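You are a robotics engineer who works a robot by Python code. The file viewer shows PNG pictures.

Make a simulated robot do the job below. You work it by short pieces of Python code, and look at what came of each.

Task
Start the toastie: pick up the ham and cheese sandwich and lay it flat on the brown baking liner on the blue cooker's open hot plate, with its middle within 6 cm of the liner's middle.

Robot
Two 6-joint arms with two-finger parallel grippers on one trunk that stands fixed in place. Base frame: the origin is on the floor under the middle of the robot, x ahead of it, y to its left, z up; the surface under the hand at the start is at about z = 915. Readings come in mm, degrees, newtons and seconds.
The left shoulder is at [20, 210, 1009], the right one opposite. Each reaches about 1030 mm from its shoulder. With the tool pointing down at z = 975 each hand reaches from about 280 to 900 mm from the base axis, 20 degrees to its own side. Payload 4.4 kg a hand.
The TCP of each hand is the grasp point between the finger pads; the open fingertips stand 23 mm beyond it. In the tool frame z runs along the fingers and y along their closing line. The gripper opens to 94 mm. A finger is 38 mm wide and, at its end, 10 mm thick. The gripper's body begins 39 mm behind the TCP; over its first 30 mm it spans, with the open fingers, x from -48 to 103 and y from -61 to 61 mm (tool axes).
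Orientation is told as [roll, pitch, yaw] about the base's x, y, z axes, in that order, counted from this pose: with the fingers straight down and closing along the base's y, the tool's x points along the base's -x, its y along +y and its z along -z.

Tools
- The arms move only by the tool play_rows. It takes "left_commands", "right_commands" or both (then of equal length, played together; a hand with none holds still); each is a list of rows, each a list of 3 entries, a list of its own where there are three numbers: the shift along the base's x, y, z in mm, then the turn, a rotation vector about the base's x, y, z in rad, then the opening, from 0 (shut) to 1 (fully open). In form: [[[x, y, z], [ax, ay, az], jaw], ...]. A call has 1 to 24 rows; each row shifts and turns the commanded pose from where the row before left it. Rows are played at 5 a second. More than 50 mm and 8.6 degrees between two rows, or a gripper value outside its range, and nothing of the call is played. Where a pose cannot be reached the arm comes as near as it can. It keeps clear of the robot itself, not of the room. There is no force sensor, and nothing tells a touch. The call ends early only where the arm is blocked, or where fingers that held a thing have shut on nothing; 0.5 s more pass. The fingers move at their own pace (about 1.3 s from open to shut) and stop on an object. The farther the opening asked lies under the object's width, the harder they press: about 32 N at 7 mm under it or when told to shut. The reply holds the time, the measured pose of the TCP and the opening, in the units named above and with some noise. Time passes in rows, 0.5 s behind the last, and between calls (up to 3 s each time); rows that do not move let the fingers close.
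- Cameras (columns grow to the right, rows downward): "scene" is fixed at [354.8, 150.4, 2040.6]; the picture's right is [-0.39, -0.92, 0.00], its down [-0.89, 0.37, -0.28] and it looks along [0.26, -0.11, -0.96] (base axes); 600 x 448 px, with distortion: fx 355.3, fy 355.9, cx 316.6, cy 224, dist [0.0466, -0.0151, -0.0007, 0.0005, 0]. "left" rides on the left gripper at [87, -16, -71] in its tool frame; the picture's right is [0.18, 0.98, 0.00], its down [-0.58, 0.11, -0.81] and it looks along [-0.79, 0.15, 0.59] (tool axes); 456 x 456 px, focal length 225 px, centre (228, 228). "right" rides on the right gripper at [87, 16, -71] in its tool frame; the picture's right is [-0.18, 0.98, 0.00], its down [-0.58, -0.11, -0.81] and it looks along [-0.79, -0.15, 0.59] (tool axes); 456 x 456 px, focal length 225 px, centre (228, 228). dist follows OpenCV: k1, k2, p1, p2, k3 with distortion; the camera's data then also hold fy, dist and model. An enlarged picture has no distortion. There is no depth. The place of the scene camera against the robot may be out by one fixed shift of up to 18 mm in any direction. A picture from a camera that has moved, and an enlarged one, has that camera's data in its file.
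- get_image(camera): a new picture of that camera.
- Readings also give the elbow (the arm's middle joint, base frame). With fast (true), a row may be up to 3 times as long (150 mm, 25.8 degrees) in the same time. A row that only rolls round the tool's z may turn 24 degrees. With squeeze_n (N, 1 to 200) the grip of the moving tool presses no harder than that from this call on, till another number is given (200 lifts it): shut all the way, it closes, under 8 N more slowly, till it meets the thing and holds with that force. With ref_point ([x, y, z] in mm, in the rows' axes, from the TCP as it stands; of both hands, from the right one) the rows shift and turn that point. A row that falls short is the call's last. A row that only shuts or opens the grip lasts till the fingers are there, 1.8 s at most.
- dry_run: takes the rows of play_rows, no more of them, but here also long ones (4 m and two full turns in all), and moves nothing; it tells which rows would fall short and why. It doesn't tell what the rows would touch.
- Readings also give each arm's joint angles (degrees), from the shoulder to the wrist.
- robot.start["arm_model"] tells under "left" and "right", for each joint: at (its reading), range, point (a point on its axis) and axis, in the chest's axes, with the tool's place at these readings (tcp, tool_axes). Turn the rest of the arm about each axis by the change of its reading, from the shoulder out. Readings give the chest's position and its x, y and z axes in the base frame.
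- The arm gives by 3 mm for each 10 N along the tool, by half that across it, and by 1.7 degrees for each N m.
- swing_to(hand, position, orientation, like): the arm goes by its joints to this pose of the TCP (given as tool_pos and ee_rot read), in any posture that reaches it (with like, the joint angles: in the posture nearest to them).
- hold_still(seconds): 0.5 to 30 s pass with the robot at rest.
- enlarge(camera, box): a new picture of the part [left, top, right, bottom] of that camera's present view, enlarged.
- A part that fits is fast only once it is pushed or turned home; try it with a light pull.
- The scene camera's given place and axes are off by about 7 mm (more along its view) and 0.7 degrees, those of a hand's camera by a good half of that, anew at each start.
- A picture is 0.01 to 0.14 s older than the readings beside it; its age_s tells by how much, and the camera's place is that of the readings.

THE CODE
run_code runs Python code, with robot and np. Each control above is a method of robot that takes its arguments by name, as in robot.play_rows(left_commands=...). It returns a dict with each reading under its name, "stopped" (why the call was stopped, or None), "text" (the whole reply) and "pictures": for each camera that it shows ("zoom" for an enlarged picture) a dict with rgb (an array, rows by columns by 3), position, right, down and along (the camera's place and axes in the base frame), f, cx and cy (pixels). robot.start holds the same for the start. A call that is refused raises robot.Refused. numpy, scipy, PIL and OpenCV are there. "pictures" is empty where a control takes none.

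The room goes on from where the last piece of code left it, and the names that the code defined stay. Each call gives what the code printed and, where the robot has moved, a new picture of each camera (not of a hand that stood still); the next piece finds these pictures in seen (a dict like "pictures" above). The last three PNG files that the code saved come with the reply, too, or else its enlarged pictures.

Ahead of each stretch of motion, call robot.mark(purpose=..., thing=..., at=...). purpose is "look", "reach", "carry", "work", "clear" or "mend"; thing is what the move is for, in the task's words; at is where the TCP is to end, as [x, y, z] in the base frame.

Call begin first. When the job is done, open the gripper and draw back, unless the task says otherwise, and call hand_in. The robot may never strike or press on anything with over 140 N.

Request:
begin()

```text
The code runs in /workdir/runs/start0.
t: 0.0
left_tool_pos: [560.1, 190.8, 1240.7]
left_ee_rot: [0.0, 0.1, 0.0]
left_finger_gap: 94.1
left_joint angles: [-23.1, 18.4, 0.0, 89.5, -18.6, 80.8, 27.5]
left_elbow: [193.0, 287.1, 1438.4]
right_tool_pos: [600.3, -314.7, 1145.5]
right_ee_rot: [0.0, -0.1, 0.0]
right_finger_gap: 94.1
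right_joint angles: [-7.4, 21.6, 0.0, 92.2, -21.2, 70.1, 15.4]
right_elbow: [229.2, -329.1, 1413.9]
chest position: [-0.2, 0.7, 1007.8]
chest axes: [[1.0, 0.0, 0.0], [0.0, 1.0, 0.0], [0.0, 0.0, 1.0]]
at 0 s; pictures: scene, right, left
```

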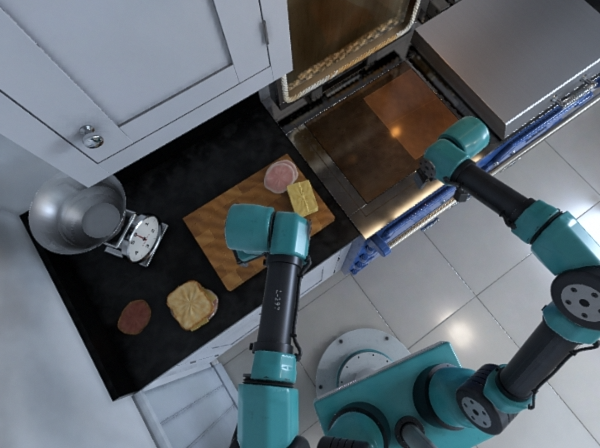

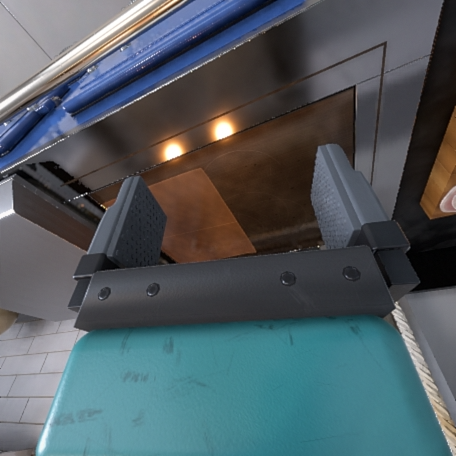

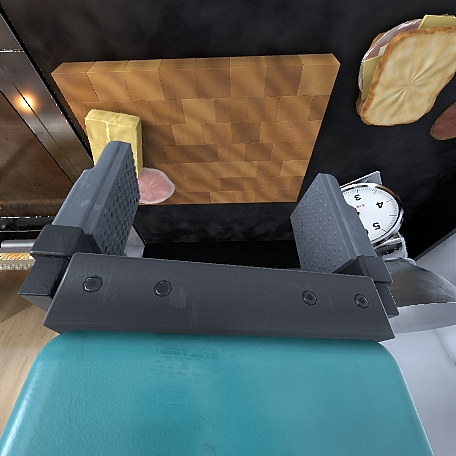

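```python
from PIL import Image
print(robot.start.keys())
for k,v in robot.start['pictures'].items():
    print(k,{a:b for a,b in v.items() if a!='rgb'})
print(robot.start['arm_model'])
z1=robot.enlarge(camera='scene',box=[140,255,240,355])
z2=robot.enlarge(camera='scene',box=[290,40,490,240])
z3=robot.enlarge(camera='left',box=[326,0,456,130])
for z in (z1,z2,z3):
    print({a:(b if a!='rgb' else b.shape) for a,b in z['pictures']['zoom'].items()})
```

```text
dict_keys(['stopped', 'text', 't', 'left_tool_pos', 'left_ee_rot', 'left_finger_gap', 'left_joint angles', 'left_elbow', 'right_tool_pos', 'right_ee_rot', 'right_finger_gap', 'right_joint angles', 'right_elbow', 'chest position', 'chest axes', 'pictures', 'arm_model'])
scene {'position': array([ 354.8,  150.4, 2040.6]), 'right': array([-0.3866, -0.9222,  0.    ]), 'down': array([-0.8856,  0.3713, -0.2791]), 'along': array([ 0.2574, -0.1079, -0.9603]), 'f': 355.3, 'cx': 316.6, 'cy': 224.0, 'fy': 355.9, 'dist': array([ 0.0466, -0.0151, -0.0007,  0.0005,  0.    ]), 'model': 'radial', 'age_s': 0.109}
right {'position': array([ 513.2, -298.5, 1216.2]), 'right': array([0.1852, 0.9827, 0.0019]), 'down': array([ 0.5793, -0.1108,  0.8075]), 'along': array([ 0.7939, -0.1485, -0.5897]), 'f': 225.2, 'cx': 228.0, 'cy': 228.0, 'age_s': 0.101}
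left {'position': array([ 471.6,  174.3, 1311.2]), 'right': array([-0.184 ,  0.9829, -0.001 ]), 'down': array([0.5815, 0.1097, 0.8061]), 'along': array([ 0.7925,  0.1478, -0.5917]), 'f': 225.2, 'cx': 228.0, 'cy': 228.0, 'age_s': 0.113}
{'left': {'at': [-23.15, 18.37, 0.0, 89.49, -18.61, 80.8, 27.54], 'range': [[-129.0, 129.0], [-84.0, 118.0], [0.0, 0.0], [2.0, 147.0], [-164.0, 164.0], [-115.0, 115.0], [-172.0, 172.0]], 'point': [[20.0, 148.4, -167.7], [20.0, 209.6, 0.0], [60.6, 238.9, 131.0], [191.3, 288.6, 429.8], [306.6, 243.2, 449.3], [559.7, 190.8, 409.0], [559.7, 190.8, 339.0]], 'axis': [[0.0, 0.3429, 0.9394], [0.3931, 0.8637, -0.3153], [0.0, 0.0, 0.0], [0.3931, 0.8637, -0.3153], [-0.8752, 0.4567, 0.1598], [0.4626, 0.8866, -0.0003], [0.0001, 0.0003, 1.0]], 'slides': [False, False, False, False, False, False, False], 'tcp': [559.7, 190.7, 232.0], 'tool_axes': [[-1.0, 0.0002, 0.0001], [0.0002, 1.0, -0.0003], [-0.0001, -0.0003, -1.0]]}, 'right': {'at': [-7.43, 21.61, 0.0, 92.2, -21.21, 70.12, 15.36], 'range': [[-129.0, 129.0], [-84.0, 118.0], [0.0, 0.0], [2.0, 147.0], [-164.0, 164.0], [-115.0, 115.0], [-172.0, 172.0]], 'point': [[20.0, -148.4, -167.7], [20.0, -209.6, 0.0], [71.2, -248.1, 124.8], [228.6, -327.9, 403.5], [352.5, -309.2, 399.4], [599.8, -314.4, 314.1], [599.9, -314.4, 244.1]], 'axis': [[0.0, 0.3429, -0.9394], [-0.1294, 0.9315, 0.34], [0.0, 0.0, 0.0], [-0.1294, 0.9315, 0.34], [0.9072, 0.2496, -0.3386], [-0.2655, 0.9641, -0.0005], [0.0016, -0.0001, -1.0]], 'slides': [False, False, False, False, False, False, False], 'tcp': [600.1, -314.4, 137.1], 'tool_axes': [[-1.0, -0.0006, -0.0016], [-0.0006, 1.0, -0.0001], [0.0016, -0.0001, -1.0]]}}
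{'position': array([ 354.8,  150.4, 2040.6]), 'right': array([-0.3866, -0.9222,  0.    ]), 'down': array([-0.8856,  0.3713, -0.2791]), 'along': array([ 0.2574, -0.1079, -0.9603]), 'f': 1600.3, 'cx': 865.0, 'cy': -138.4, 'age_s': 0.109, 'rgb': (447, 600, 3)}
{'position': array([ 354.8,  150.4, 2040.6]), 'right': array([-0.3866, -0.9222,  0.    ]), 'down': array([-0.8856,  0.3713, -0.2791]), 'along': array([ 0.2574, -0.1079, -0.9603]), 'f': 804.2, 'cx': 135.9, 'cy': 410.6, 'age_s': 0.109, 'rgb': (447, 600, 3)}
{'position': array([ 471.6,  174.3, 1311.2]), 'right': array([-0.184 ,  0.9829, -0.001 ]), 'down': array([0.5815, 0.1097, 0.8061]), 'along': array([ 0.7925,  0.1478, -0.5917]), 'f': 790.0, 'cx': -343.8, 'cy': 799.8, 'age_s': 0.113, 'rgb': (456, 456, 3)}
at 0 s; pictures: 002_zoom.png, 003_zoom.png, 004_zoom.png
```

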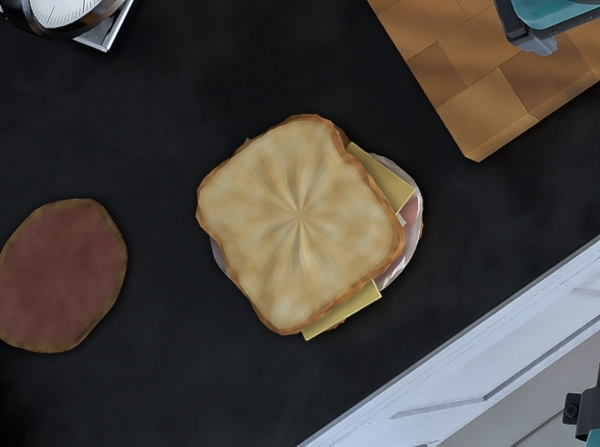

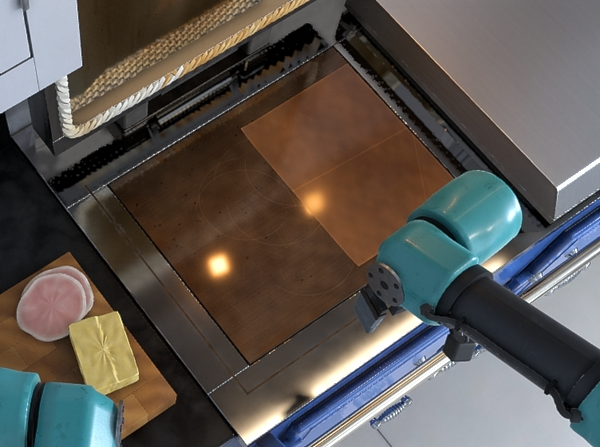

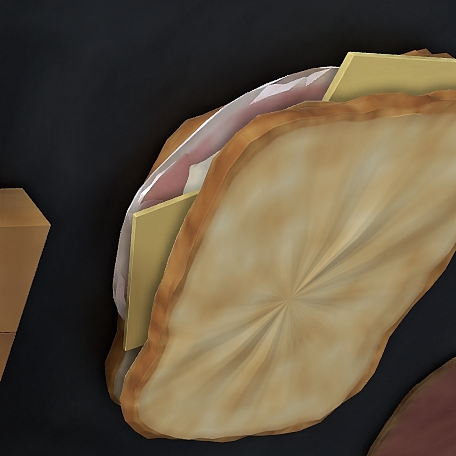

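```python
import cv2
def ray(c,u,v):
    if 'dist' in c:
        K=np.array([[c['f'],0,c['cx']],[0,c['fy'],c['cy']],[0,0,1]])
        x,y=cv2.undistortPoints(np.array([[[u,v]]],float),K,np.array(c['dist']))[0,0]
    else:
        x=(u-c['cx'])/c['f'];y=(v-c['cy'])/c['f']
    d=x*np.array(c['right'])+y*np.array(c['down'])+np.array(c['along'])
    return np.array(c['position']),d/np.linalg.norm(d)
def onz(c,u,v,z):
    p,d=ray(c,u,v);return p+d*(z-p[2])/d[2]
def tri(*obs):
    A=np.zeros((3,3));b=np.zeros(3);R=[]
    for c,u,v in obs:
        p,d=ray(c,u,v);M=np.eye(3)-np.outer(d,d);A+=M;b+=M@p;R.append((p,M))
    X=np.linalg.solve(A,b)
    return X.round(1),[round(float(np.linalg.norm(M@(X-p))),1) for p,M in R]
def proj(c,X):
    d=np.array(X,float)-c['position'];x=d@c['right']/(d@c['along']);y=d@c['down']/(d@c['along'])
    if 'dist' in c:
        k1,k2,p1,p2,k3=c['dist'];r2=x*x+y*y;s=1+k1*r2+k2*r2*r2
        x,y=x*s+2*p1*x*y+p2*(r2+2*x*x),y*s+p1*(r2+2*y*y)+2*p2*x*y
    return np.array([c['cx']+c['f']*x,c['cy']+c.get('fy',c['f'])*y])
np.set_printoptions(suppress=True,precision=1)
S0=robot.start['pictures']
Z1,Z2,Z3=[z['pictures']['zoom'] for z in (z1,z2,z3)]
print('bread centre',tri((Z1,299,213),(Z3,289,299)))
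print('cheese corner',tri((Z1,415,188),(Z3,134,213)))
print('cheese corner2',tri((Z1,381,296),(Z3,349,53)))
print('board corner',tri((Z1,479,161),(Z3,23,188)), tri((Z1,466,156),(Z3,50,224)))
for p in [(241,128),(349,63),(358,266),(452,178),(107,185),(249,364),(337,44)]:
    print(p,onz(Z2,*p,915),onz(Z2,*p,930))
print('liner corner',tri((Z2,358,266),(S0['right'],201,168)))
print('plate corner',tri((Z2,249,364),(S0['right'],355,86)))
for p in [(197,190),(250,140),(297,116),(328,120),(348,142),(403,230),(403,250),(373,282),(290,335),(270,328),(228,275),(196,215),(423,215),(415,188),(381,296),(306,340),(349,143),(215,260)]:
    print(p,onz(Z1,*p,950))
z4=robot.enlarge(camera='scene',box=[160,275,225,338])
z5=robot.enlarge(camera='right',box=[80,60,380,300])
z6=robot.enlarge(camera='scene',box=[250,0,480,160])
```

```text
bread centre (array([570.9, 478.3, 923.6]), [2.2, 2.2])
cheese corner (array([561.9, 407.1, 891.7]), [2.4, 2.4])
cheese corner2 (array([499. , 448.3, 902.8]), [2.9, 2.9])
board corner (array([567.3, 363.9, 866.9]), [1.9, 1.9]) (array([566.5, 362.9, 912.2]), [1.2, 1.2])
(241, 128) [1031.1 -318.1  915. ] [1022.1 -311.9  930. ]
(349, 63) [1075.7 -537.   915. ] [1066.1 -527.8  930. ]
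(358, 266) [ 738.  -380.6  915. ] [ 732.9 -373.5  930. ]
(452, 178) [ 817.5 -589.   915. ] [ 811.4 -579.1  930. ]
(107, 185) [1018.1  -77.9  915. ] [1009.2  -74.9  930. ]
(249, 364) [ 658.  -158.5  915. ] [ 654.  -154.4  930. ]
(337, 44) [1117.4 -535.7  915. ] [1107.3 -526.5  930. ]
liner corner (array([ 738.5, -382.5,  919. ]), [3.6, 3.6])
plate corner (array([ 663.2, -162.5,  903. ]), [2.0, 2.0])
(197, 190) [608.9 529.  950. ]
(250, 140) [627.1 486.7 950. ]
(297, 116) [630.3 452.7 950. ]
(328, 120) [619.6 434.1 950. ]
(348, 142) [600.2 426.1 950. ]
(403, 230) [530.6 409.9 950. ]
(403, 250) [518.2 414.  950. ]
(373, 282) [506.3 438.6 950. ]
(290, 335) [495.3 498.9 950. ]
(270, 328) [504.6 509.7 950. ]
(228, 275) [547.6 525.5 950. ]
(196, 215) [593.3 534.2 950. ]
(423, 215) [534.7 394.6 950. ]
(415, 188) [553.7 393.9 950. ]
(381, 296) [495.8 436.5 950. ]
(306, 340) [488.2 490.2 950. ]
(349, 143) [599.3 425.6 950. ]
(215, 260) [560.2 530.7 950. ]
at 0 s; pictures: 005_zoom.png, 006_zoom.png, 007_zoom.png
```

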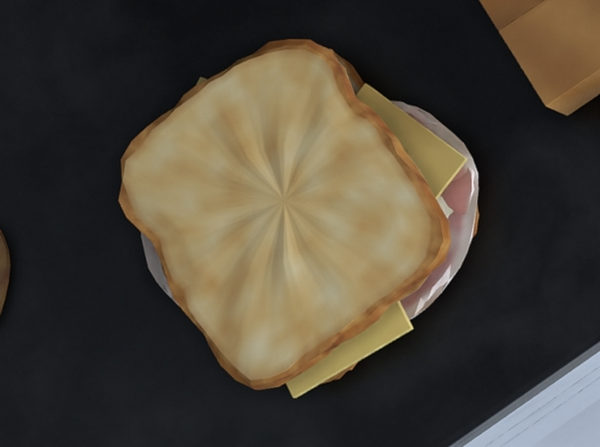

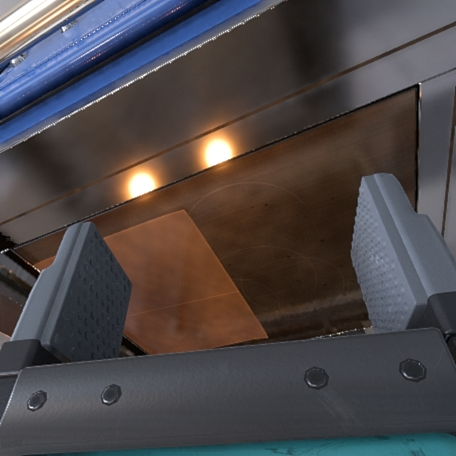

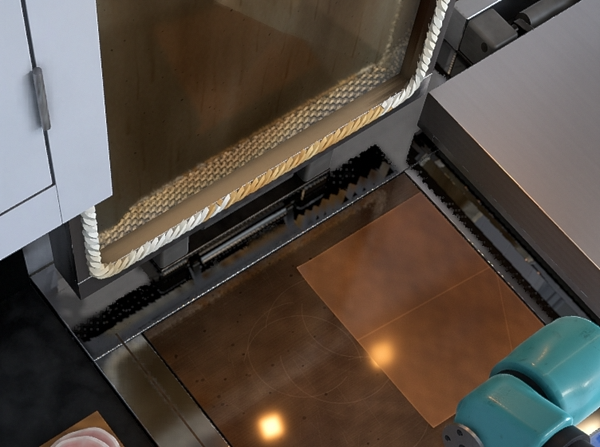

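```python
def enl(cam,box):
    return robot.enlarge(camera=cam,box=box)['pictures']['zoom']
Z4,Z5,Z6=[z['pictures']['zoom'] for z in (z4,z5,z6)]
Z7=enl('scene',[90,200,390,424])
Z8=enl('left',[256,0,456,200])
Z9=enl('left',[0,0,228,228])
```

```text
at 0 s; pictures: 008_zoom.png, 009_zoom.png, 010_zoom.png
```

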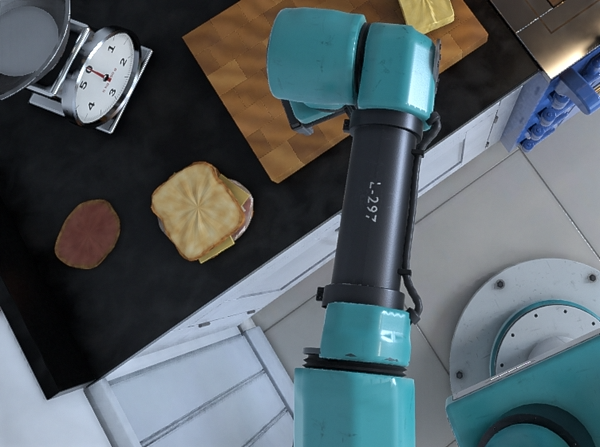

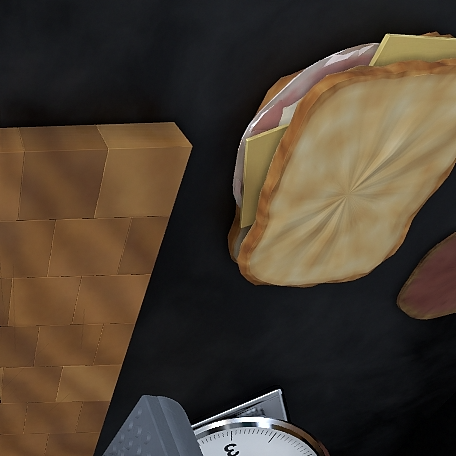

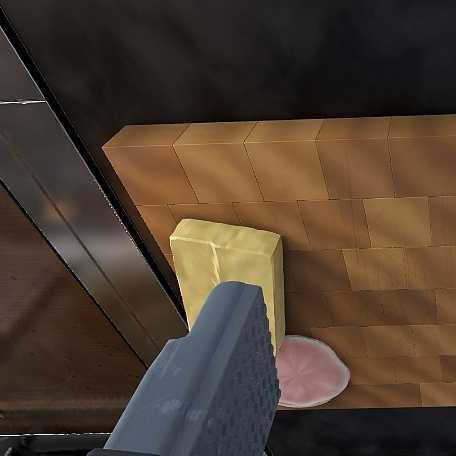

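```python
for zt in (910,915):
    P=onz(Z3,50,224,zt);p,d=ray(Z3,23,188);t=((P-p)[:2]@d[:2])/(d[:2]@d[:2]);print(P,p+t*d)
    P=onz(Z9,102,148,zt);p,d=ray(Z9,126,125);t=((P-p)[:2]@d[:2])/(d[:2]@d[:2]);print(P,p+t*d)
print('board c',tri((Z7,488,37),(Z9,102,148)))
print('board far',tri((Z7,182,37),(S0['left'],296.5,202.5)))
print('scale base',tri((Z7,111,133),(Z8,281,390)),tri((Z1,107,52),(Z8,281,390)))
for p in [(100,378),(250,273),(338,211),(421,155),(520,86)]:
    print('edge',onz(Z7,*p,870))
for p in [(297,447),(600,236)]:
    print('edge',onz(Z1,*p,870))
print('counter end',onz(Z7,50,400,870),onz(Z7,85,386,870))
def ortho(c,z,x0,x1,y0,y1,s,name,grid=50,pts=()):
    H=int((x1-x0)*s);W=int((y1-y0)*s)
    xs=x1-np.arange(H)/s;ys=y1-np.arange(W)/s
    X,Y=np.meshgrid(xs,ys,indexing='ij')
    P=np.stack([X,Y,np.full_like(X,z)],-1)
    uv=proj(c,P).astype(np.float32)
    im=cv2.remap(c['rgb'],uv[0],uv[1],cv2.INTER_CUBIC)
    im=(255*(im/255.)**0.75).astype(np.uint8).copy()
    ov=im.copy()
    for x in range(int(np.ceil(x0/grid))*grid,x1,grid):
        r=int((x1-x)*s);cv2.line(ov,(0,r),(W,r),(0,255,0),1);cv2.putText(im,str(x),(2,r-2),0,0.4,(255,255,0),1);cv2.putText(ov,str(x),(2,r-2),0,0.4,(255,255,0),1)
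    for y in range(int(np.ceil(y0/grid))*grid,y1,grid):
        r=int((y1-y)*s);cv2.line(ov,(r,0),(r,H),(0,255,0),1);cv2.putText(im,str(y),(r+2,12),0,0.4,(255,255,0),1);cv2.putText(ov,str(y),(r+2,12),0,0.4,(255,255,0),1)
    im=cv2.addWeighted(im,0.7,ov,0.3,0)
    for q in pts:
        cv2.circle(im,(int((y1-q[1])*s),int((x1-q[0])*s)),3,(255,0,0),-1)
    Image.fromarray(im).save(name)
ZA=enl('scene',[0,0,600,448])
ortho(S0['scene'],870,0,1250,-850,950,0.6,'map.png',100)
ortho(Z1,920,380,700,320,640,2.5,'sw.png',20)
```

```text
[565.8 364.  910. ] [565.5 364.1 866.4]
[661.1 -71.5 910. ] [660.3 -72.1 864.6]
[564.6 361.6 915. ] [564.3 361.8 872. ]
[658.7 -68.4 915. ] [657.9 -69.1 870.2]
board c (array([631.9, -29.1, 977.8]), [2.9, 2.9])
board far (array([838.4, 416.2, 935.2]), [3.7, 3.7])
scale base (array([742. , 579.4, 898. ]), [0.5, 0.5]) (array([741. , 578.7, 898.8]), [1.1, 1.1])
edge [397.9 703.  870. ]
edge [454.  448.8 870. ]
edge [489.6 290.  870. ]
edge [521.  134.7 870. ]
edge [563.7 -61.1 870. ]
edge [432.7 541.8 870. ]
edge [485.2 300.7 870. ]
counter end [397.3 779.3 870. ] [395.9 726.5 870. ]
at 0 s; pictures: map.png, sw.png
```

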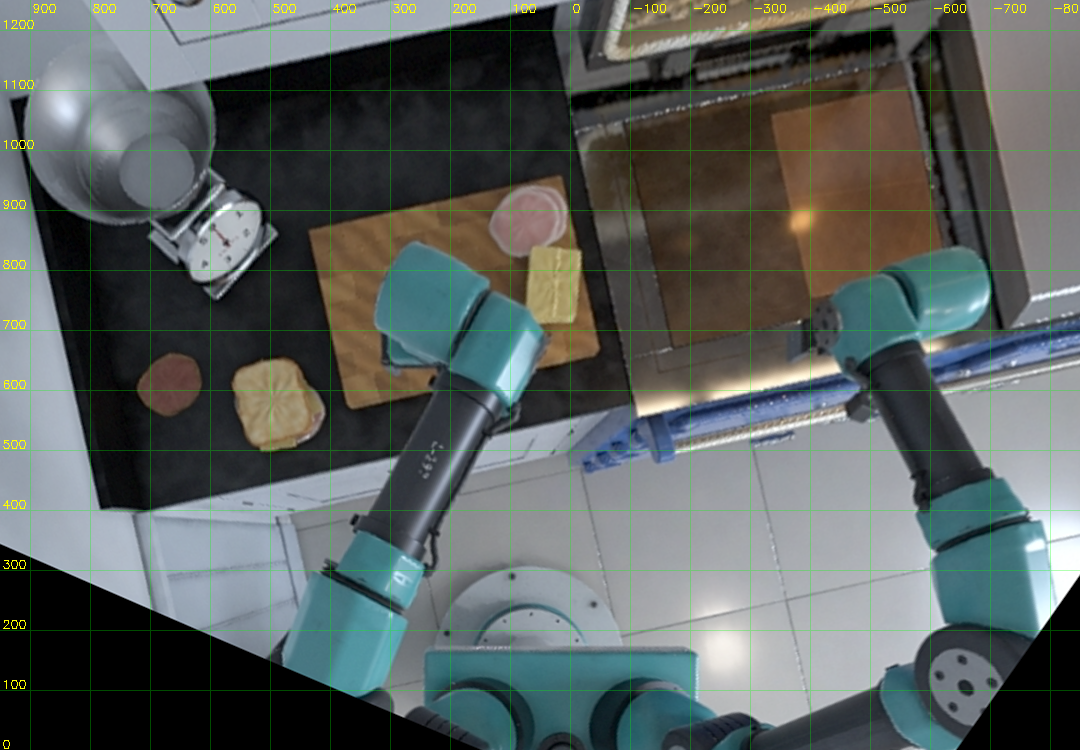

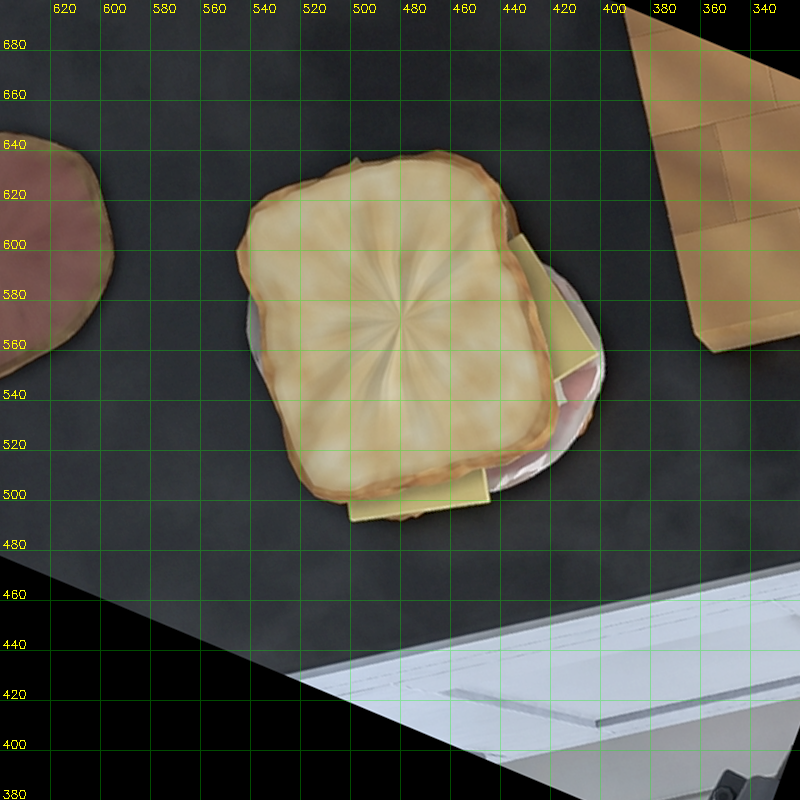

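```python
from scipy.spatial.transform import Rotation as Rot
from scipy.optimize import least_squares
AM=robot.start['arm_model'];CH=np.array([0,0,1008.7])
def fk(h,q):
    m=AM[h];R=np.eye(3);T=np.zeros(3);pts=[]
    for i in range(7):
        p=np.array(m['point'][i]);a=np.array(m['axis'][i])
        pts.append(R@p+T+CH)
        if np.linalg.norm(a)>0:
            Ri=Rot.from_rotvec(a/np.linalg.norm(a)*np.radians(q[i]-m['at'][i])).as_matrix()
            T=T+R@(p-Ri@p);R=R@Ri
    return R@np.array(m['tcp'])+T+CH,R@np.array(m['tool_axes']).T,np.array(pts)
idx=[0,1,3,4,5,6]
def ik(h,P,Rt,q0):
    def full(x):
        q=np.zeros(7);q[idx]=x;return q
    def f(x):
        p,R,_=fk(h,full(x));return np.r_[p-P,300*Rot.from_matrix(R@Rt.T).as_rotvec()]
    s=least_squares(f,np.array(q0,float)[idx]);return full(s.x),np.linalg.norm(s.fun)
R0=np.diag([-1.,1,-1])
def Rof(rpy): return Rot.from_euler('xyz',rpy,degrees=True).as_matrix()@R0
def rpy(R): return Rot.from_matrix(R@R0.T).as_euler('xyz',degrees=True)
def Rside(yaw,tilt,up=1):
    a,b=np.radians([yaw,tilt]);z=np.array([np.cos(a)*np.cos(b),np.sin(a)*np.cos(b),-np.sin(b)])
    x=up*np.array([-np.sin(a),np.cos(a),0]);return np.c_[x,np.cross(z,x),z]
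A=np.radians(12.3);n=np.array([np.cos(A),np.sin(A),0]);t=np.array([-np.sin(A),np.cos(A),0]);ez=np.array([0,0,1.])
def C(a,b,z): return a*n+b*t+z*ez
def NT(p): return np.array([np.array(p)@n,np.array(p)@t,p[2]])
qL=robot.start['left_joint angles'];qR=robot.start['right_joint angles']
for up in (1,-1):
  for name,P,R in [('pre',C(450,341,897),Rside(12.3,0,up)),('pick',C(513,341,897),Rside(12.3,0,up)),('pick30',C(508,325,897),Rside(30,0,up)),('mid',np.array([620,0,1050]),Rside(0,5,up)),('place',np.array([865,-460,975]),Rside(12,22,up)),('place-15',np.array([865,-445,975]),Rside(-15,22,up))]:
    for q0 in ([-60,50,0,90,90,60,0],[-60,50,0,90,-90,60,0],[-60,50,0,90,90,-60,0],[-60,50,0,90,-90,-60,0]):
        q,e=ik('right',P,R,q0);q=(q+180)%360-180
        print(up,name,q,round(e,1),fk('right',q)[2][3])
```

```text
1 pre [-74.7  78.9   0.   84.   65.3 -78.3  54.8] 0.0 [ 142.8  196.3 1209.9]
1 pre [ -67.6   77.3    0.   104.5 -124.1   86.8 -108.1] 0.0 [ 197.2  173.1 1214.8]
1 pre [-74.7  78.9   0.   84.   65.3 -78.3  54.8] 0.0 [ 142.8  196.3 1209.9]
1 pre [-74.7  78.9   0.   84.   65.3 -78.3  54.8] 0.0 [ 142.8  196.3 1209.9]
1 pick [-69.7  80.6   0.   77.4  61.4 -74.6  51.1] 0.0 [ 182.6  190.4 1192.8]
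1 pick [ -62.    79.1    0.    97.2 -129.3   83.5 -112.5] 0.0 [ 239.   161.4 1195. ]
1 pick [-69.7  80.6   0.   77.4  61.4 -74.6  51.1] 0.0 [ 182.6  190.4 1192.8]
1 pick [-69.7  80.6   0.   77.4  61.4 -74.6  51.1] 0.0 [ 182.6  190.4 1192.8]
1 pick30 [-67.6  76.3   0.   91.6  41.1 -70.9  64.4] 0.0 [ 197.   169.  1222.3]
1 pick30 [ -55.2   75.4    0.   104.7 -153.3   80.2 -107.5] 0.0 [ 284.2  120.6 1212.3]
1 pick30 [-67.6  76.3   0.   91.6  41.1 -70.9  64.4] 0.0 [ 197.   169.  1222.3]
1 pick30 [-67.6  76.3   0.   91.6  41.1 -70.9  64.4] 0.0 [ 197.   169.  1222.3]
1 mid [-33.7  40.9   0.  117.2  38.6 -67.8  56.4] 0.0 [ 300.7 -145.6 1379.4]
1 mid [ -19.1   40.1    0.   128.6 -158.4   74.7 -114.3] 0.0 [ 334.1 -220.9 1357.3]
1 mid [-33.7  40.9   0.  117.2  38.6 -67.8  56.4] 0.0 [ 300.7 -145.6 1379.4]
1 mid [-33.7  40.9   0.  117.2  38.6 -67.8  56.4] 0.0 [ 300.7 -145.6 1379.4]
1 place [18.5 50.3  0.  57.9 68.3 21.3 -8. ] 0.0 [ 386.2 -416.  1217.6]
1 place [18.5 50.3  0.  57.9 68.3 21.3 -8. ] 0.0 [ 386.2 -416.  1217.6]
1 place [ 17.6  48.4   0.   80.1 -58.2 -22.4 115.4] 0.0 [ 379.4 -412.5 1232.3]
1 place [18.5 50.3  0.  57.9 68.3 21.3 -8. ] 0.0 [ 386.2 -416.  1217.6]
1 place-15 [  9.9  49.1   0.   68.2  45.3 -15.9  28.9] 0.0 [ 394.9 -365.2 1244.4]
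1 place-15 [  19.6   48.5    0.    77.9 -174.8   20.9 -114.5] 0.0 [ 375.7 -424.3 1227.1]
1 place-15 [  9.9  49.1   0.   68.2  45.3 -15.9  28.9] 0.0 [ 394.9 -365.2 1244.4]
1 place-15 [  9.9  49.1   0.   68.2  45.3 -15.9  28.9] 0.0 [ 394.9 -365.2 1244.4]
-1 pre [ -67.6   77.3    0.   104.5 -124.1   86.8   71.9] 0.0 [ 197.2  173.  1214.8]
-1 pre [ -67.6   77.3    0.   104.5 -124.1   86.8   71.9] 0.0 [ 197.2  173.  1214.8]
-1 pre [ -74.7   78.9    0.    84.    65.3  -78.3 -125.2] 0.0 [ 142.8  196.3 1210. ]
-1 pre [ -67.6   77.3    0.   104.5 -124.1   86.8   71.9] 0.0 [ 197.2  173.  1214.8]
-1 pick [ -62.    79.1    0.    97.2 -129.3   83.5   67.5] 0.0 [ 239.1  161.3 1195.1]
-1 pick [ -62.    79.1    0.    97.2 -129.3   83.5   67.5] 0.0 [ 239.1  161.3 1195.1]
-1 pick [ -69.7   80.6    0.    77.4   61.4  -74.6 -128.9] 0.0 [ 182.6  190.4 1192.8]
-1 pick [ -62.    79.1    0.    97.2 -129.3   83.5   67.5] 0.0 [ 239.1  161.3 1195.1]
-1 pick30 [ -55.2   75.4    0.   104.7 -153.3   80.2   72.5] 0.0 [ 284.3  120.6 1212.3]
-1 pick30 [ -55.2   75.4    0.   104.7 -153.3   80.2   72.5] 0.0 [ 284.3  120.6 1212.3]
-1 pick30 [ -67.6   76.3    0.    91.6   41.1  -70.9 -115.6] 0.0 [ 197.1  169.  1222.4]
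-1 pick30 [ -67.6   76.3    0.    91.6   41.1  -70.9 -115.6] 0.0 [ 197.1  169.  1222.4]
-1 mid [ -19.1   40.1    0.   128.6 -158.4   74.7   65.7] 0.0 [ 334.1 -220.9 1357.3]
-1 mid [ -19.1   40.1    0.   128.6 -158.4   74.7   65.7] 0.0 [ 334.1 -220.9 1357.3]
-1 mid [ -33.7   40.9    0.   117.2   38.6  -67.8 -123.6] 0.0 [ 300.7 -145.6 1379.4]
-1 mid [ -19.1   40.1    0.   128.6 -158.4   74.7   65.7] 0.0 [ 334.1 -220.9 1357.3]
-1 place [ 17.6  48.4   0.   80.1 -58.2 -22.4 -64.6] 0.0 [ 379.4 -412.5 1232.3]
-1 place [ 18.5  50.3   0.   57.8  68.3  21.3 172. ] 0.0 [ 386.2 -416.  1217.6]
-1 place [ 17.6  48.4   0.   80.1 -58.2 -22.4 -64.6] 0.0 [ 379.4 -412.5 1232.3]
-1 place [ 17.6  48.4   0.   80.1 -58.2 -22.4 -64.6] 0.0 [ 379.4 -412.5 1232.3]
-1 place-15 [  19.6   48.5    0.    77.9 -174.8   20.9   65.5] 0.0 [ 375.7 -424.3 1227.1]
-1 place-15 [  19.6   48.5    0.    77.9 -174.8   20.9   65.5] 0.0 [ 375.7 -424.3 1227.1]
-1 place-15 [   9.9   49.1    0.    68.2   45.3  -15.9 -151.1] 0.0 [ 394.9 -365.2 1244.4]
-1 place-15 [   9.9   49.1    0.    68.2   45.3  -15.9 -151.1] 0.0 [ 394.9 -365.2 1244.4]
at 0 s; pictures: none, as the robot has not moved
```

```python
from scipy.spatial.transform import Slerp
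from scipy.interpolate import PchipInterpolator
cmd={'left':[np.array([560.,190.8,1240.7]),R0.copy(),1.0],'right':[np.array([600.2,-314.6,1145.6]),R0.copy(),1.0]}
def ease(u): return 0.5*u+0.5*(3*u*u-2*u**3)
def path(h,wps,N,knots=None):
    W=[cmd[h]]+list(wps)
    P=np.array([w[0] for w in W]);Rs=Rot.from_matrix([w[1] for w in W]);J=[w[2] for w in W]
    if knots is None:
        d=np.maximum(np.linalg.norm(np.diff(P,axis=0),axis=1)/50,np.degrees((Rs[1:]*Rs[:-1].inv()).magnitude())/8.6)+1e-3
        knots=np.r_[0,np.cumsum(d)]/d.sum()
    knots=np.array(knots,float);knots[-1]=1
    s=np.clip(ease(np.arange(1,N+1)/N),0,1)
    return [[p,R,float(j)] for p,R,j in zip(PchipInterpolator(knots,P)(s),Slerp(knots,Rs)(s).as_matrix(),np.interp(s,knots,J))]
def rows(h,poses,start=None):
    out=[];prev=start or cmd[h]
    for p in poses:
        out.append([(p[0]-prev[0]).tolist(),Rot.from_matrix(p[1]@prev[1].T).as_rotvec().tolist(),p[2]]);prev=p
    return out
def stat(r): return max(np.linalg.norm(x[0]) for x in r),np.degrees(max(np.linalg.norm(x[1]) for x in r))
def play(L=None,R=None,**kw):
    a={}
    if L is not None:a['left_commands']=rows('left',L)
    if R is not None:a['right_commands']=rows('right',R)
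    r=robot.play_rows(**a,**kw)
    if L is not None:cmd['left']=L[-1]
    if R is not None:cmd['right']=R[-1]
    print(r['text'],r['stopped']);return r
RL=Rof([0,0,12.3])
hov=C(765,348,1005)
L=path('left',[[hov,RL,0.6]],12)
print(stat(rows('left',L)))
print(robot.dry_run(left_commands=rows('left',L))['text'])
robot.mark(purpose='reach',thing='ham and cheese sandwich',at=hov.tolist())
r1=play(L=L)
```

```text
(np.float64(42.18574444902547), np.float64(1.2741319444444463))
every row is in reach
t: 2.9
left_tool_pos: [671.3, 504.2, 1007.7]
left_ee_rot: [-0.2, 0.1, 12.2]
left_finger_gap: 58.2
left_joint angles: [12.9, 37.3, 0.0, 75.4, -21.6, 64.4, 8.3]
left_elbow: [327.5, 394.3, 1308.9]
right_tool_pos: [600.3, -314.8, 1145.4]
right_ee_rot: [0.0, -0.1, 0.0]
right_finger_gap: 94.1
right_joint angles: [-7.4, 21.6, 0.0, 92.2, -21.2, 70.1, 15.4]
right_elbow: [229.2, -329.1, 1413.9]
left joints allow a turn about the tool's z of: [180.0, -160.0]
chest position: [-0.2, 0.7, 1007.8]
chest axes: [[1.0, 0.0, 0.0], [0.0, 1.0, 0.0], [0.0, 0.0, 1.0]] None
at 3 s; pictures: scene, left
```

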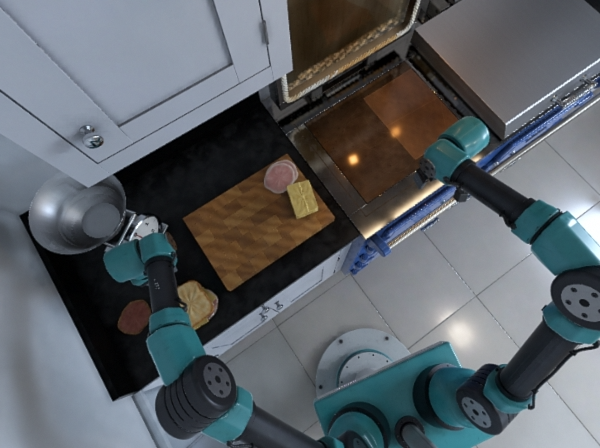

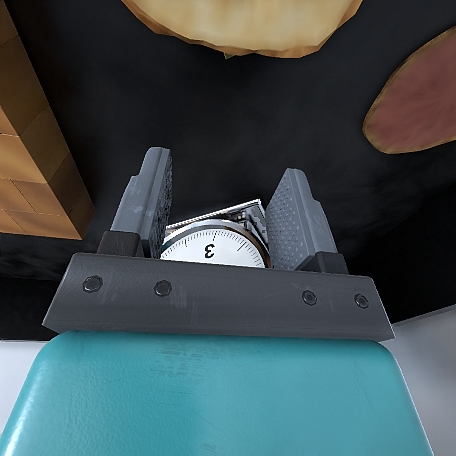

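```python
S1=dict(seen)
ZB=enl('left',[0,130,130,260])
ZC=enl('left',[110,0,370,260])
ZD=enl('scene',[170,140,370,340])
print({a:b for a,b in S1['left'].items() if a!='rgb'})
```

```text
{'position': array([ 589.6,  468.9, 1077.3]), 'right': array([-0.4,  0.9, -0. ]), 'down': array([0.5, 0.2, 0.8]), 'along': array([ 0.7,  0.3, -0.6]), 'f': 225.2, 'cx': 228.0, 'cy': 228.0, 'age_s': 0.102}
at 3 s; pictures: 015_zoom.png, 016_zoom.png, 017_zoom.png
```

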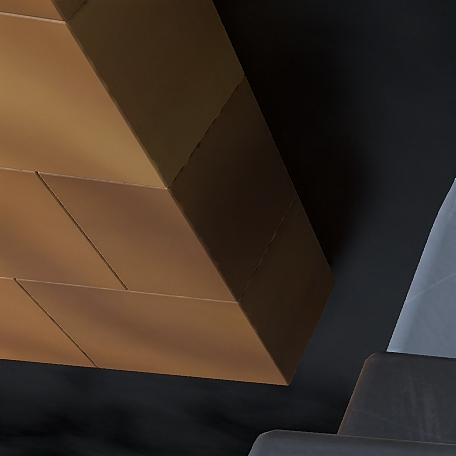

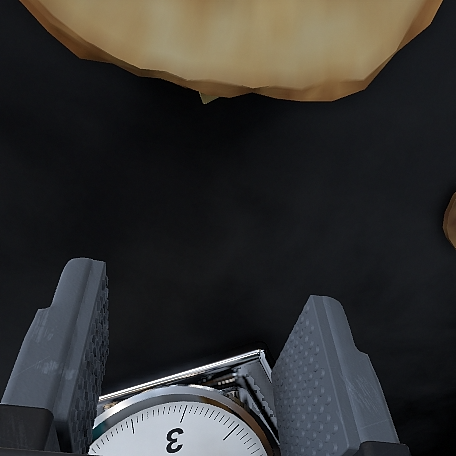

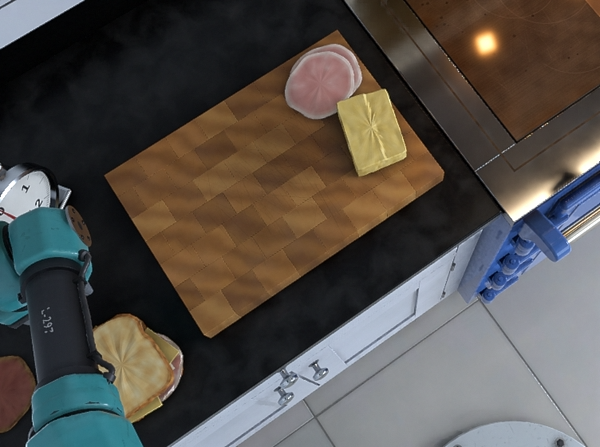

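```python
X,e=tri((ZB,289,385),(ZD,105,175));print('board top',X,e)
for zt in (X[2],915):
  for a,b in [((289,385),(334,283)),((169,189),(245,75))]:
    P=onz(ZB,*a,zt);p,d=ray(ZB,*b);s=((P-p)[:2]@d[:2])/(d[:2]@d[:2]);print(P,p+s*d)
print('scale',tri((ZC,263,349),(Z8,281,390)),tri((ZC,263,349),(Z1,107,52)))
print('cheese tip',tri((ZC,205,104),(Z4,201,77)))
for p in [(20,0),(78,57),(150,78),(205,104),(252,93),(290,101),(333,101),(365,88),(398,52),(440,5)]:
    print(p,NT(onz(ZC,*p,905)),NT(onz(ZC,*p,915)))
for p in [(122,160),(150,125),(201,77),(262,50),(290,40),(312,40),(338,55),(119,200),(246,386),(292,398),(412,329),(479,200),(141,235),(448,255)]:
    print(p,NT(onz(Z4,*p,910)),NT(onz(Z4,*p,885)))
def oimg(c,z,n0,n1,t0,t1,s):
    H=int((n1-n0)*s);W=int((t1-t0)*s)
    X,Y=np.meshgrid(n1-np.arange(H)/s,t1-np.arange(W)/s,indexing='ij')
    P=X[...,None]*n+Y[...,None]*t+z*ez
    uv=proj(c,P).astype(np.float32)
    im=cv2.remap(c['rgb'],uv[0],uv[1],cv2.INTER_CUBIC)
    im[((P-c['position'])@c['along'])<=0]=0
    im=(255*(im/255.)**0.75).astype(np.uint8).copy();ov=im.copy()
    g=20
    for x in range(int(np.ceil(n0/g))*g,n1,g):
        r=int((n1-x)*s);cv2.line(ov,(0,r),(W,r),(0,255,0),1)
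    for y in range(int(np.ceil(t0/g))*g,t1,g):
        r=int((t1-y)*s);cv2.line(ov,(r,0),(r,H),(0,255,0),1)
    im=cv2.addWeighted(im,0.75,ov,0.25,0)
    for x in range(int(np.ceil(n0/g))*g,n1,g): cv2.putText(im,str(x),(2,int((n1-x)*s)-2),0,0.33,(255,255,0),1)
    for y in range(int(np.ceil(t0/g))*g,t1,g): cv2.putText(im,str(y),(int((t1-y)*s)+2,10),0,0.33,(255,255,0),1)
    return im
ims=[np.hstack([oimg(c,z,570,830,200,600,1.6) for c in (S0['left'],S1['left'])]) for z in (873,915)]
Image.fromarray(np.vstack(ims)).save('cmp.png')
```

```text
board top [826.  409.7 952.5] [4.1, 4.1]
[821.3 407.1 952.5] [821.2 406.6 914.2]
[747.  390.7 952.5] [746.8 390.3 913.1]
[891.  388.6 915. ] [890.8 387.9 865.2]
[794.3 367.1 915. ] [794.  366.6 863.8]
scale (array([733.4, 565. , 913.4]), [0.9, 0.9]) (array([737.4, 571.7, 909.4]), [3.5, 3.5])
cheese tip (array([622. , 481.2, 969.5]), [2.1, 2.1])
(20, 0) [711.2 279.7 905. ] [709.1 282.8 915. ]
(78, 57) [722.  296.4 905. ] [719.3 298.5 915. ]
(150, 78) [723.2 320.7 905. ] [720.5 321.4 915. ]
(205, 104) [727.1 340.9 905. ] [724.2 340.4 915. ]
(252, 93) [720.8 356.9 905. ] [718.2 355.5 915. ]
(290, 101) [720.6 371.1 905. ] [718.  368.8 915. ]
(333, 101) [717.7 386.4 905. ] [715.3 383.3 915. ]
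(365, 88) [712.  395.9 905. ] [709.9 392.2 915. ]
(398, 52) [701.  401.8 905. ] [699.5 397.8 915. ]
(440, 5) [688.3 408.3 905. ] [687.6 403.9 915. ]
(122, 160) [719.1 398.3 910. ] [726.6 405.5 885. ]
(150, 125) [725.4 381.  910. ] [733.1 387.8 885. ]
(201, 77) [731.  352.5 910. ] [738.8 358.7 885. ]
(262, 50) [725.9 324.6 910. ] [733.6 330.2 885. ]
(290, 40) [722.6 312.2 910. ] [730.2 317.6 885. ]
(312, 40) [717.  304.2 910. ] [724.5 309.4 885. ]
(338, 55) [704.6 298.1 910. ] [711.9 303.1 885. ]
(119, 200) [704.7 407.6 910. ] [711.9 415.  885. ]
(246, 386) [604.6 400.4 910. ] [609.6 407.7 885. ]
(292, 398) [589.  386.7 910. ] [593.7 393.7 885. ]
(412, 329) [584.3 330.4 910. ] [588.8 336.1 885. ]
(479, 200) [614.6 279.1 910. ] [619.8 283.7 885. ]
(141, 235) [686.  406.9 910. ] [692.8 414.3 885. ]
(448, 255) [602.2 302.  910. ] [607.1 307.1 885. ]
at 3 s; pictures: cmp.png
```

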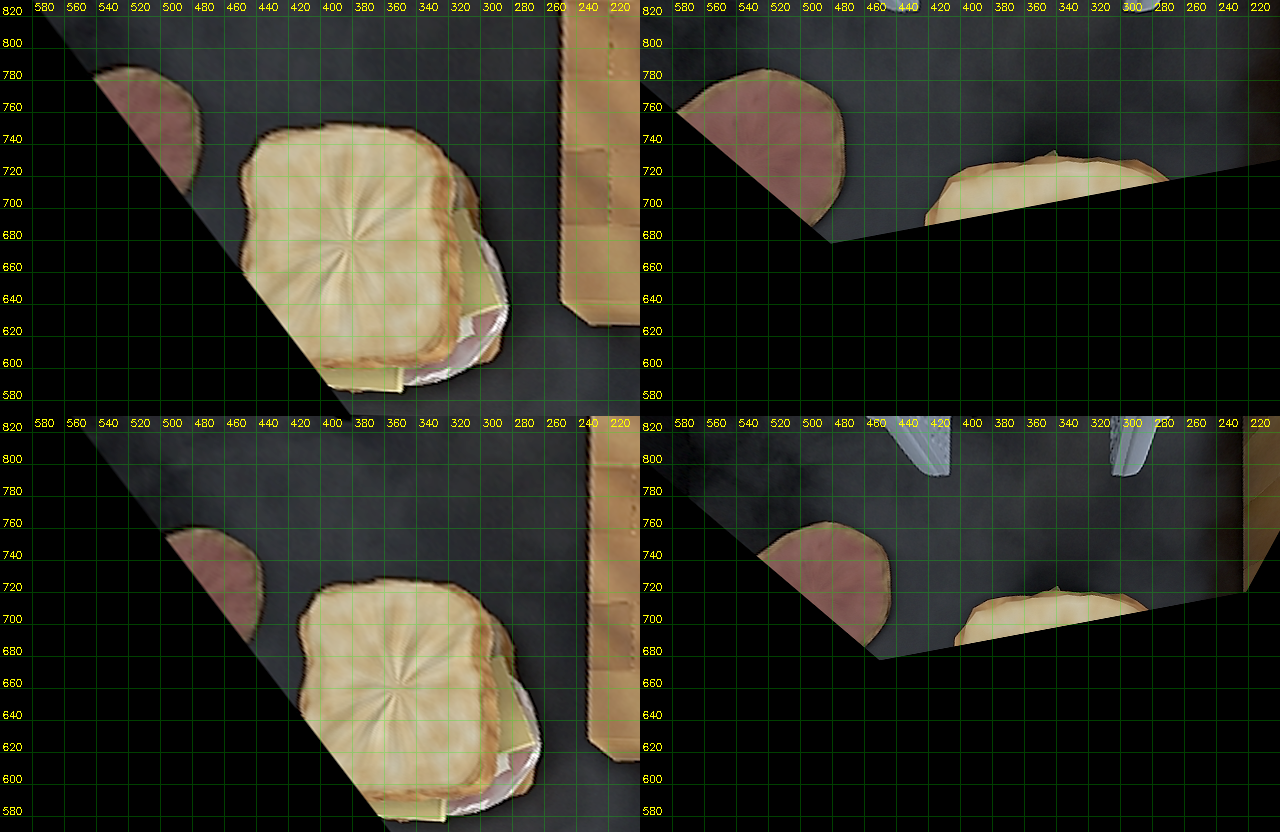

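```python
ZE=enl('scene',[175,195,275,295])
ims=[oimg(c,953,590,940,130,270,2.6) for c in (S0['left'],S1['left'],ZB,ZE)]
Image.fromarray(np.hstack(ims)).save('cmp.png')
ims=[np.hstack([oimg(c,z,550,790,240,560,1.6) for c in (S0['left'],S1['left'],Z7)]) for z in (917,950)]
Image.fromarray(np.vstack(ims)).save('cmp2.png')
```

```text
at 3 s; pictures: cmp.png, cmp2.png
```

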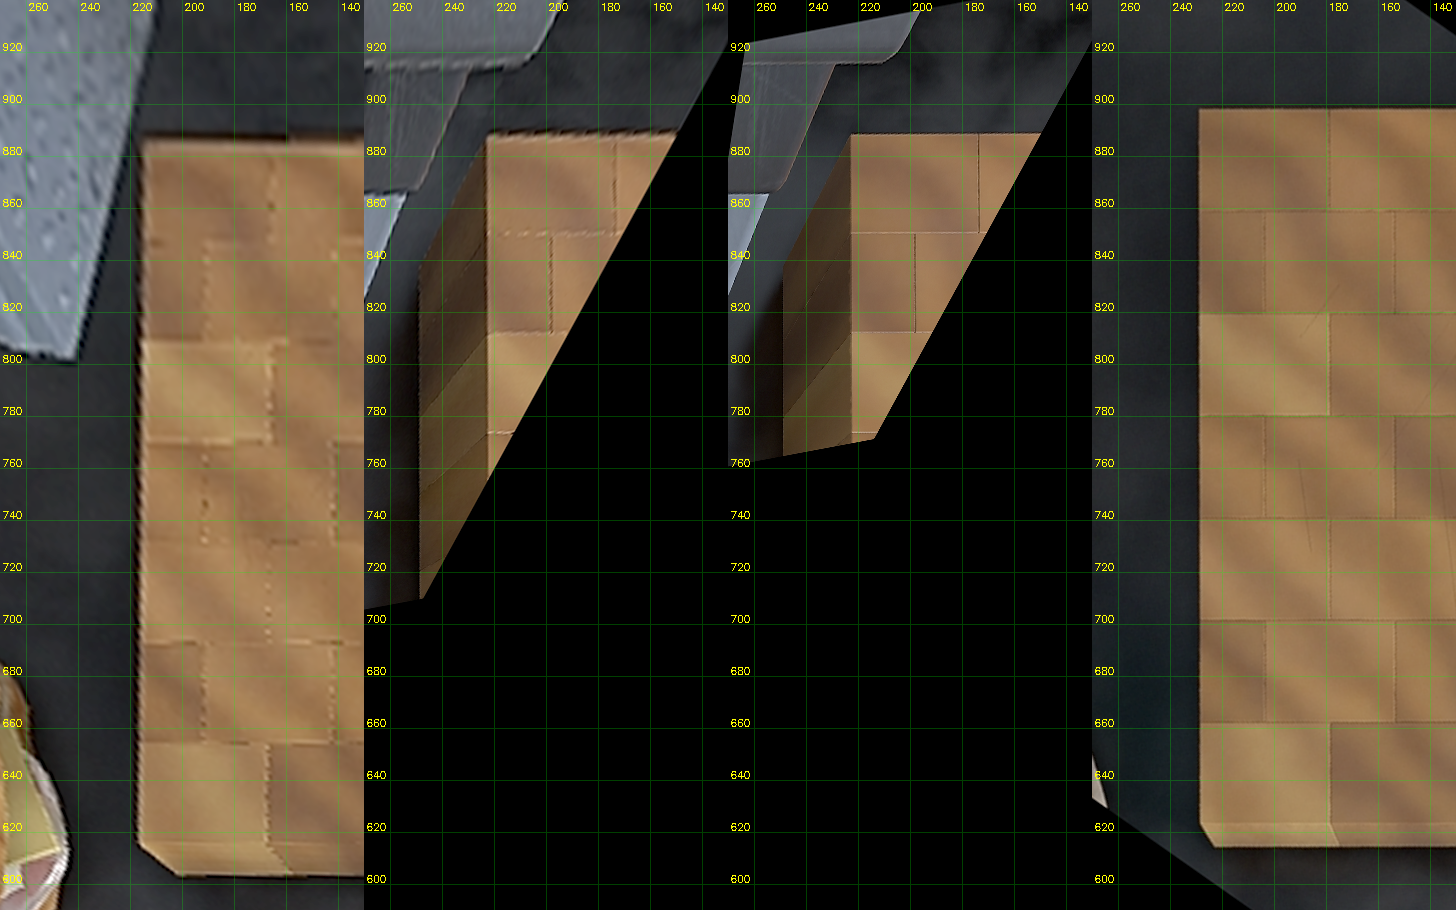

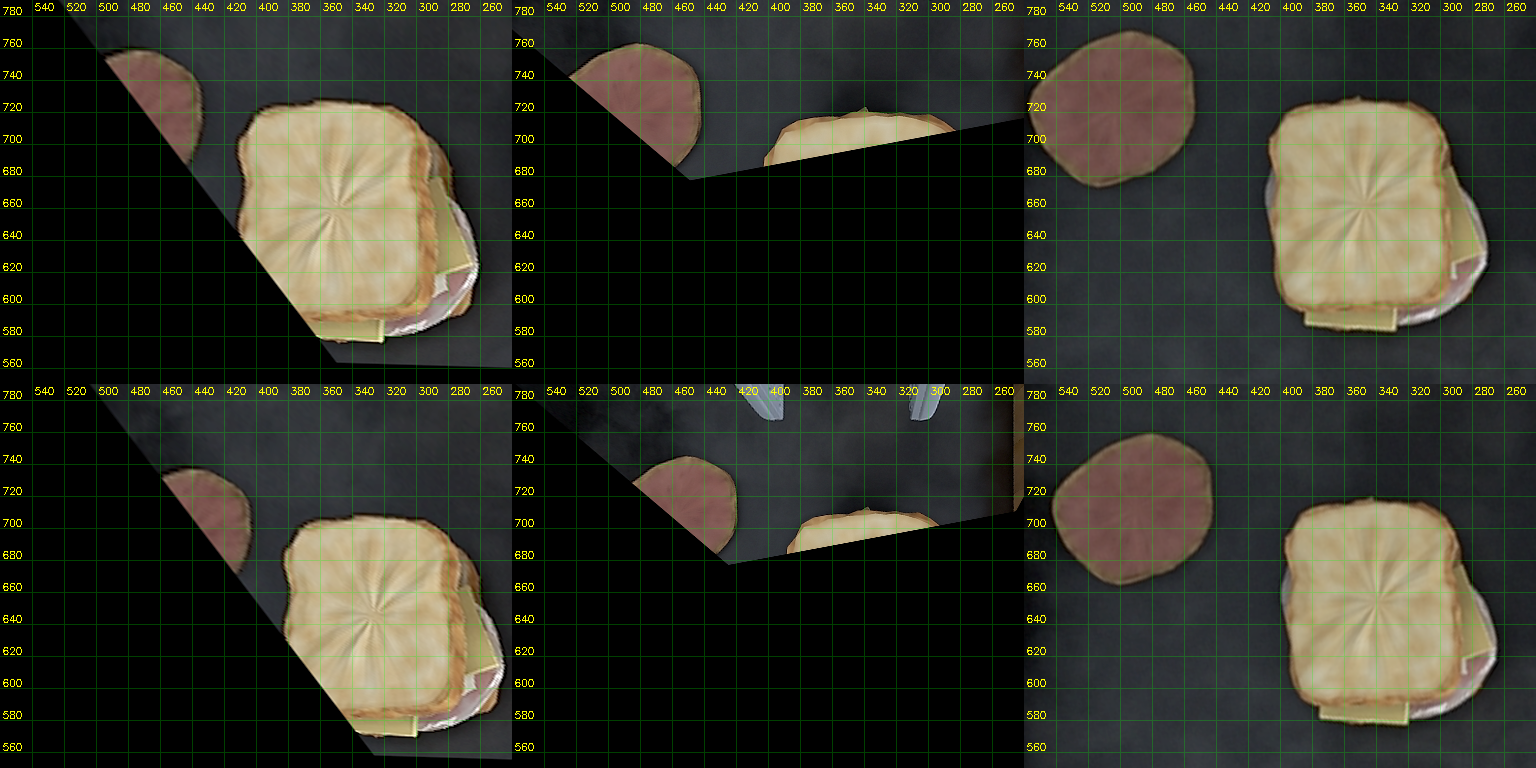

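```python
def o2p(c,u,v,z,n1,t1,s): return tuple(proj(c,C(n1-v/s,t1-u/s,z)))
def camR(c): return np.c_[c['right'],c['down'],c['along']]
def corr(c,e):
    R=camR(c);R2=R@Rot.from_rotvec(np.radians(e[:3])).as_matrix();d=dict(c)
    d.update(position=c['position']+R@e[3:],right=R2[:,0],down=R2[:,1],along=R2[:,2]);return d
OB=[]
def ob(name,cam,c,uv,sig=1.5): OB.append((name,cam,c,np.array(uv,float),sig))
for k,uv in enumerate([(192,146),(169,216),(149.5,273),(133,322),(118.5,364),(106.5,401.5)]): ob('b%d'%k,'left',Z8,uv)
ob('b0','left',Z3,(50,224));ob('c0','left',Z3,(23,188))
for k,uv in zip((7,6,5,4),[(123,134),(123.5,232.5),(124,332),(124,432)]): ob('b%d'%k,'left',ZB,o2p(ZB,*uv,953,940,270,2.6))
for k,v in zip(range(7,-1,-1),[109,211,313.5,416,518,620.5,722.5,824]): ob('b%d'%k,'scene',ZE,o2p(ZE,107.5,v,953,940,270,2.6))
ob('c0','scene',ZE,o2p(ZE,122,847,953,940,270,2.6))
ob('c7','left',ZB,(334,283),2.5);ob('c5','left',ZB,(245,75),2.5)
ob('b9','left',Z9,(102,148));ob('c9','left',Z9,(126,125));ob('b9','scene',ZD,(444,171))
ob('scale','left',ZC,(263,349));ob('scale','left',Z8,(281,390));ob('scale','scene',Z1,(107,52),3)
ob('tip','left',ZC,(205,104));ob('tip','scene',Z4,(201,77),3)
ob('mid','scene',Z1,(299,213),2);ob('mid','left',Z3,(289,299),2)
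ob('ch1','scene',Z1,(415,188),2);ob('ch1','left',Z3,(134,213),2)
ob('ch2','scene',Z1,(381,296),2);ob('ch2','left',Z3,(349,53),2)
def BA(extra=None):
    names=sorted({o[0] for o in OB});cams=['left','scene','right']
    x0=np.r_[np.zeros(18),np.concatenate([[onz(o[2],*o[3],935) for o in OB if o[0]==k][0] for k in names])]
    def un(x): return {k:x[6*i:6*i+6] for i,k in enumerate(cams)},{k:x[18+3*i:21+3*i] for i,k in enumerate(names)}
    def f(x):
        E,P=un(x);r=[E['left']/[.3,.3,.3,2.5,2.5,3.5],E['right']/[.3,.3,.3,2.5,2.5,3.5],E['scene']/[.5,.5,.5,7,7,10]]
        cache={}
        for k,cam,c,uv,s in OB:
            if id(c) not in cache: cache[id(c)]=corr(c,E[cam])
            r.append((proj(cache[id(c)],P[k])-uv)/s)
        for k in names:
            if k[0]=='b' and len(k)==2: r.append([(P[k][2]-P['b0'][2])/.2])
            if k[0]=='c' and len(k)==2: r.append((P[k][:2]-P['b'+k[1]][:2])/.2);r.append([(P[k][2]-P['c0'][2])/.2])
        if extra: r+=extra(E,P)
        return np.concatenate(r)
    s=least_squares(f,x0,loss='soft_l1');E,P=un(s.x);sd=np.sqrt(np.diag(np.linalg.pinv(s.jac.T@s.jac)));_,SD=un(sd)
    print('cost',s.cost,{k:v.round(2).tolist() for k,v in E.items()})
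    for k in names: print(k,NT(P[k]),SD[k])
    return E,P
E,PT=BA()
for p in [(100,378),(250,273),(338,211),(421,155),(520,86)]:
    print('edge',NT(onz(corr(Z7,E['scene']),*p,PT['c0'][2])))
ZF=enl('scene',[215,295,295,355])
```

```text
cost 7.422443275533095 {'left': [-0.25, 0.28, 0.15, 0.9, -0.38, 0.02], 'scene': [-0.02, 0.24, 0.16, 6.06, -0.17, -5.58], 'right': [-0.0, 0.0, -0.0, -0.0, 0.0, -0.0]}
b0 [618.9 222.5 948.7] [3.3 2.9 3.2]
b1 [658.4 222.  948.7] [3.4 3.  3.2]
b2 [697.5 221.5 948.6] [3.5 3.1 3.2]
b3 [737.1 221.2 948.6] [3.6 3.2 3.2]
b4 [777.1 220.8 948.6] [3.5 3.  3.2]
b5 [816.8 220.9 948.7] [3.7 3.1 3.2]
b6 [856.4 221.  948.7] [4.  3.2 3.2]
b7 [896.  221.1 948.6] [4.2 3.3 3.2]
b9 [ 619.3 -180.1  948.7] [4.  3.6 3.2]
c0 [618.9 222.6 908.5] [3.3 2.9 3.4]
c5 [816.9 220.9 908.5] [3.7 3.1 3.4]
c7 [896.  221.1 908.5] [4.2 3.3 3.4]
c9 [ 619.2 -180.1  908.5] [4.  3.6 3.4]
ch1 [623.4 264.4 927.3] [3.5 3.8 6.3]
ch2 [576.3 319.4 927.5] [3.2 3.6 5.4]
mid [649.1 332.8 948.2] [3.4 3.7 5.2]
scale [834.  396.5 918.3] [5.  3.8 5.3]
tip [721.6 341.8 923.9] [4.3 3.  9.7]
edge [528.8 578.9 908.5]
edge [528.5 326.4 908.5]
edge [528.9 168.4 908.5]
edge [526.   14.5 908.5]
edge [ 525.3 -180.3  908.5]
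at 3 s; pictures: 019_zoom.png
```

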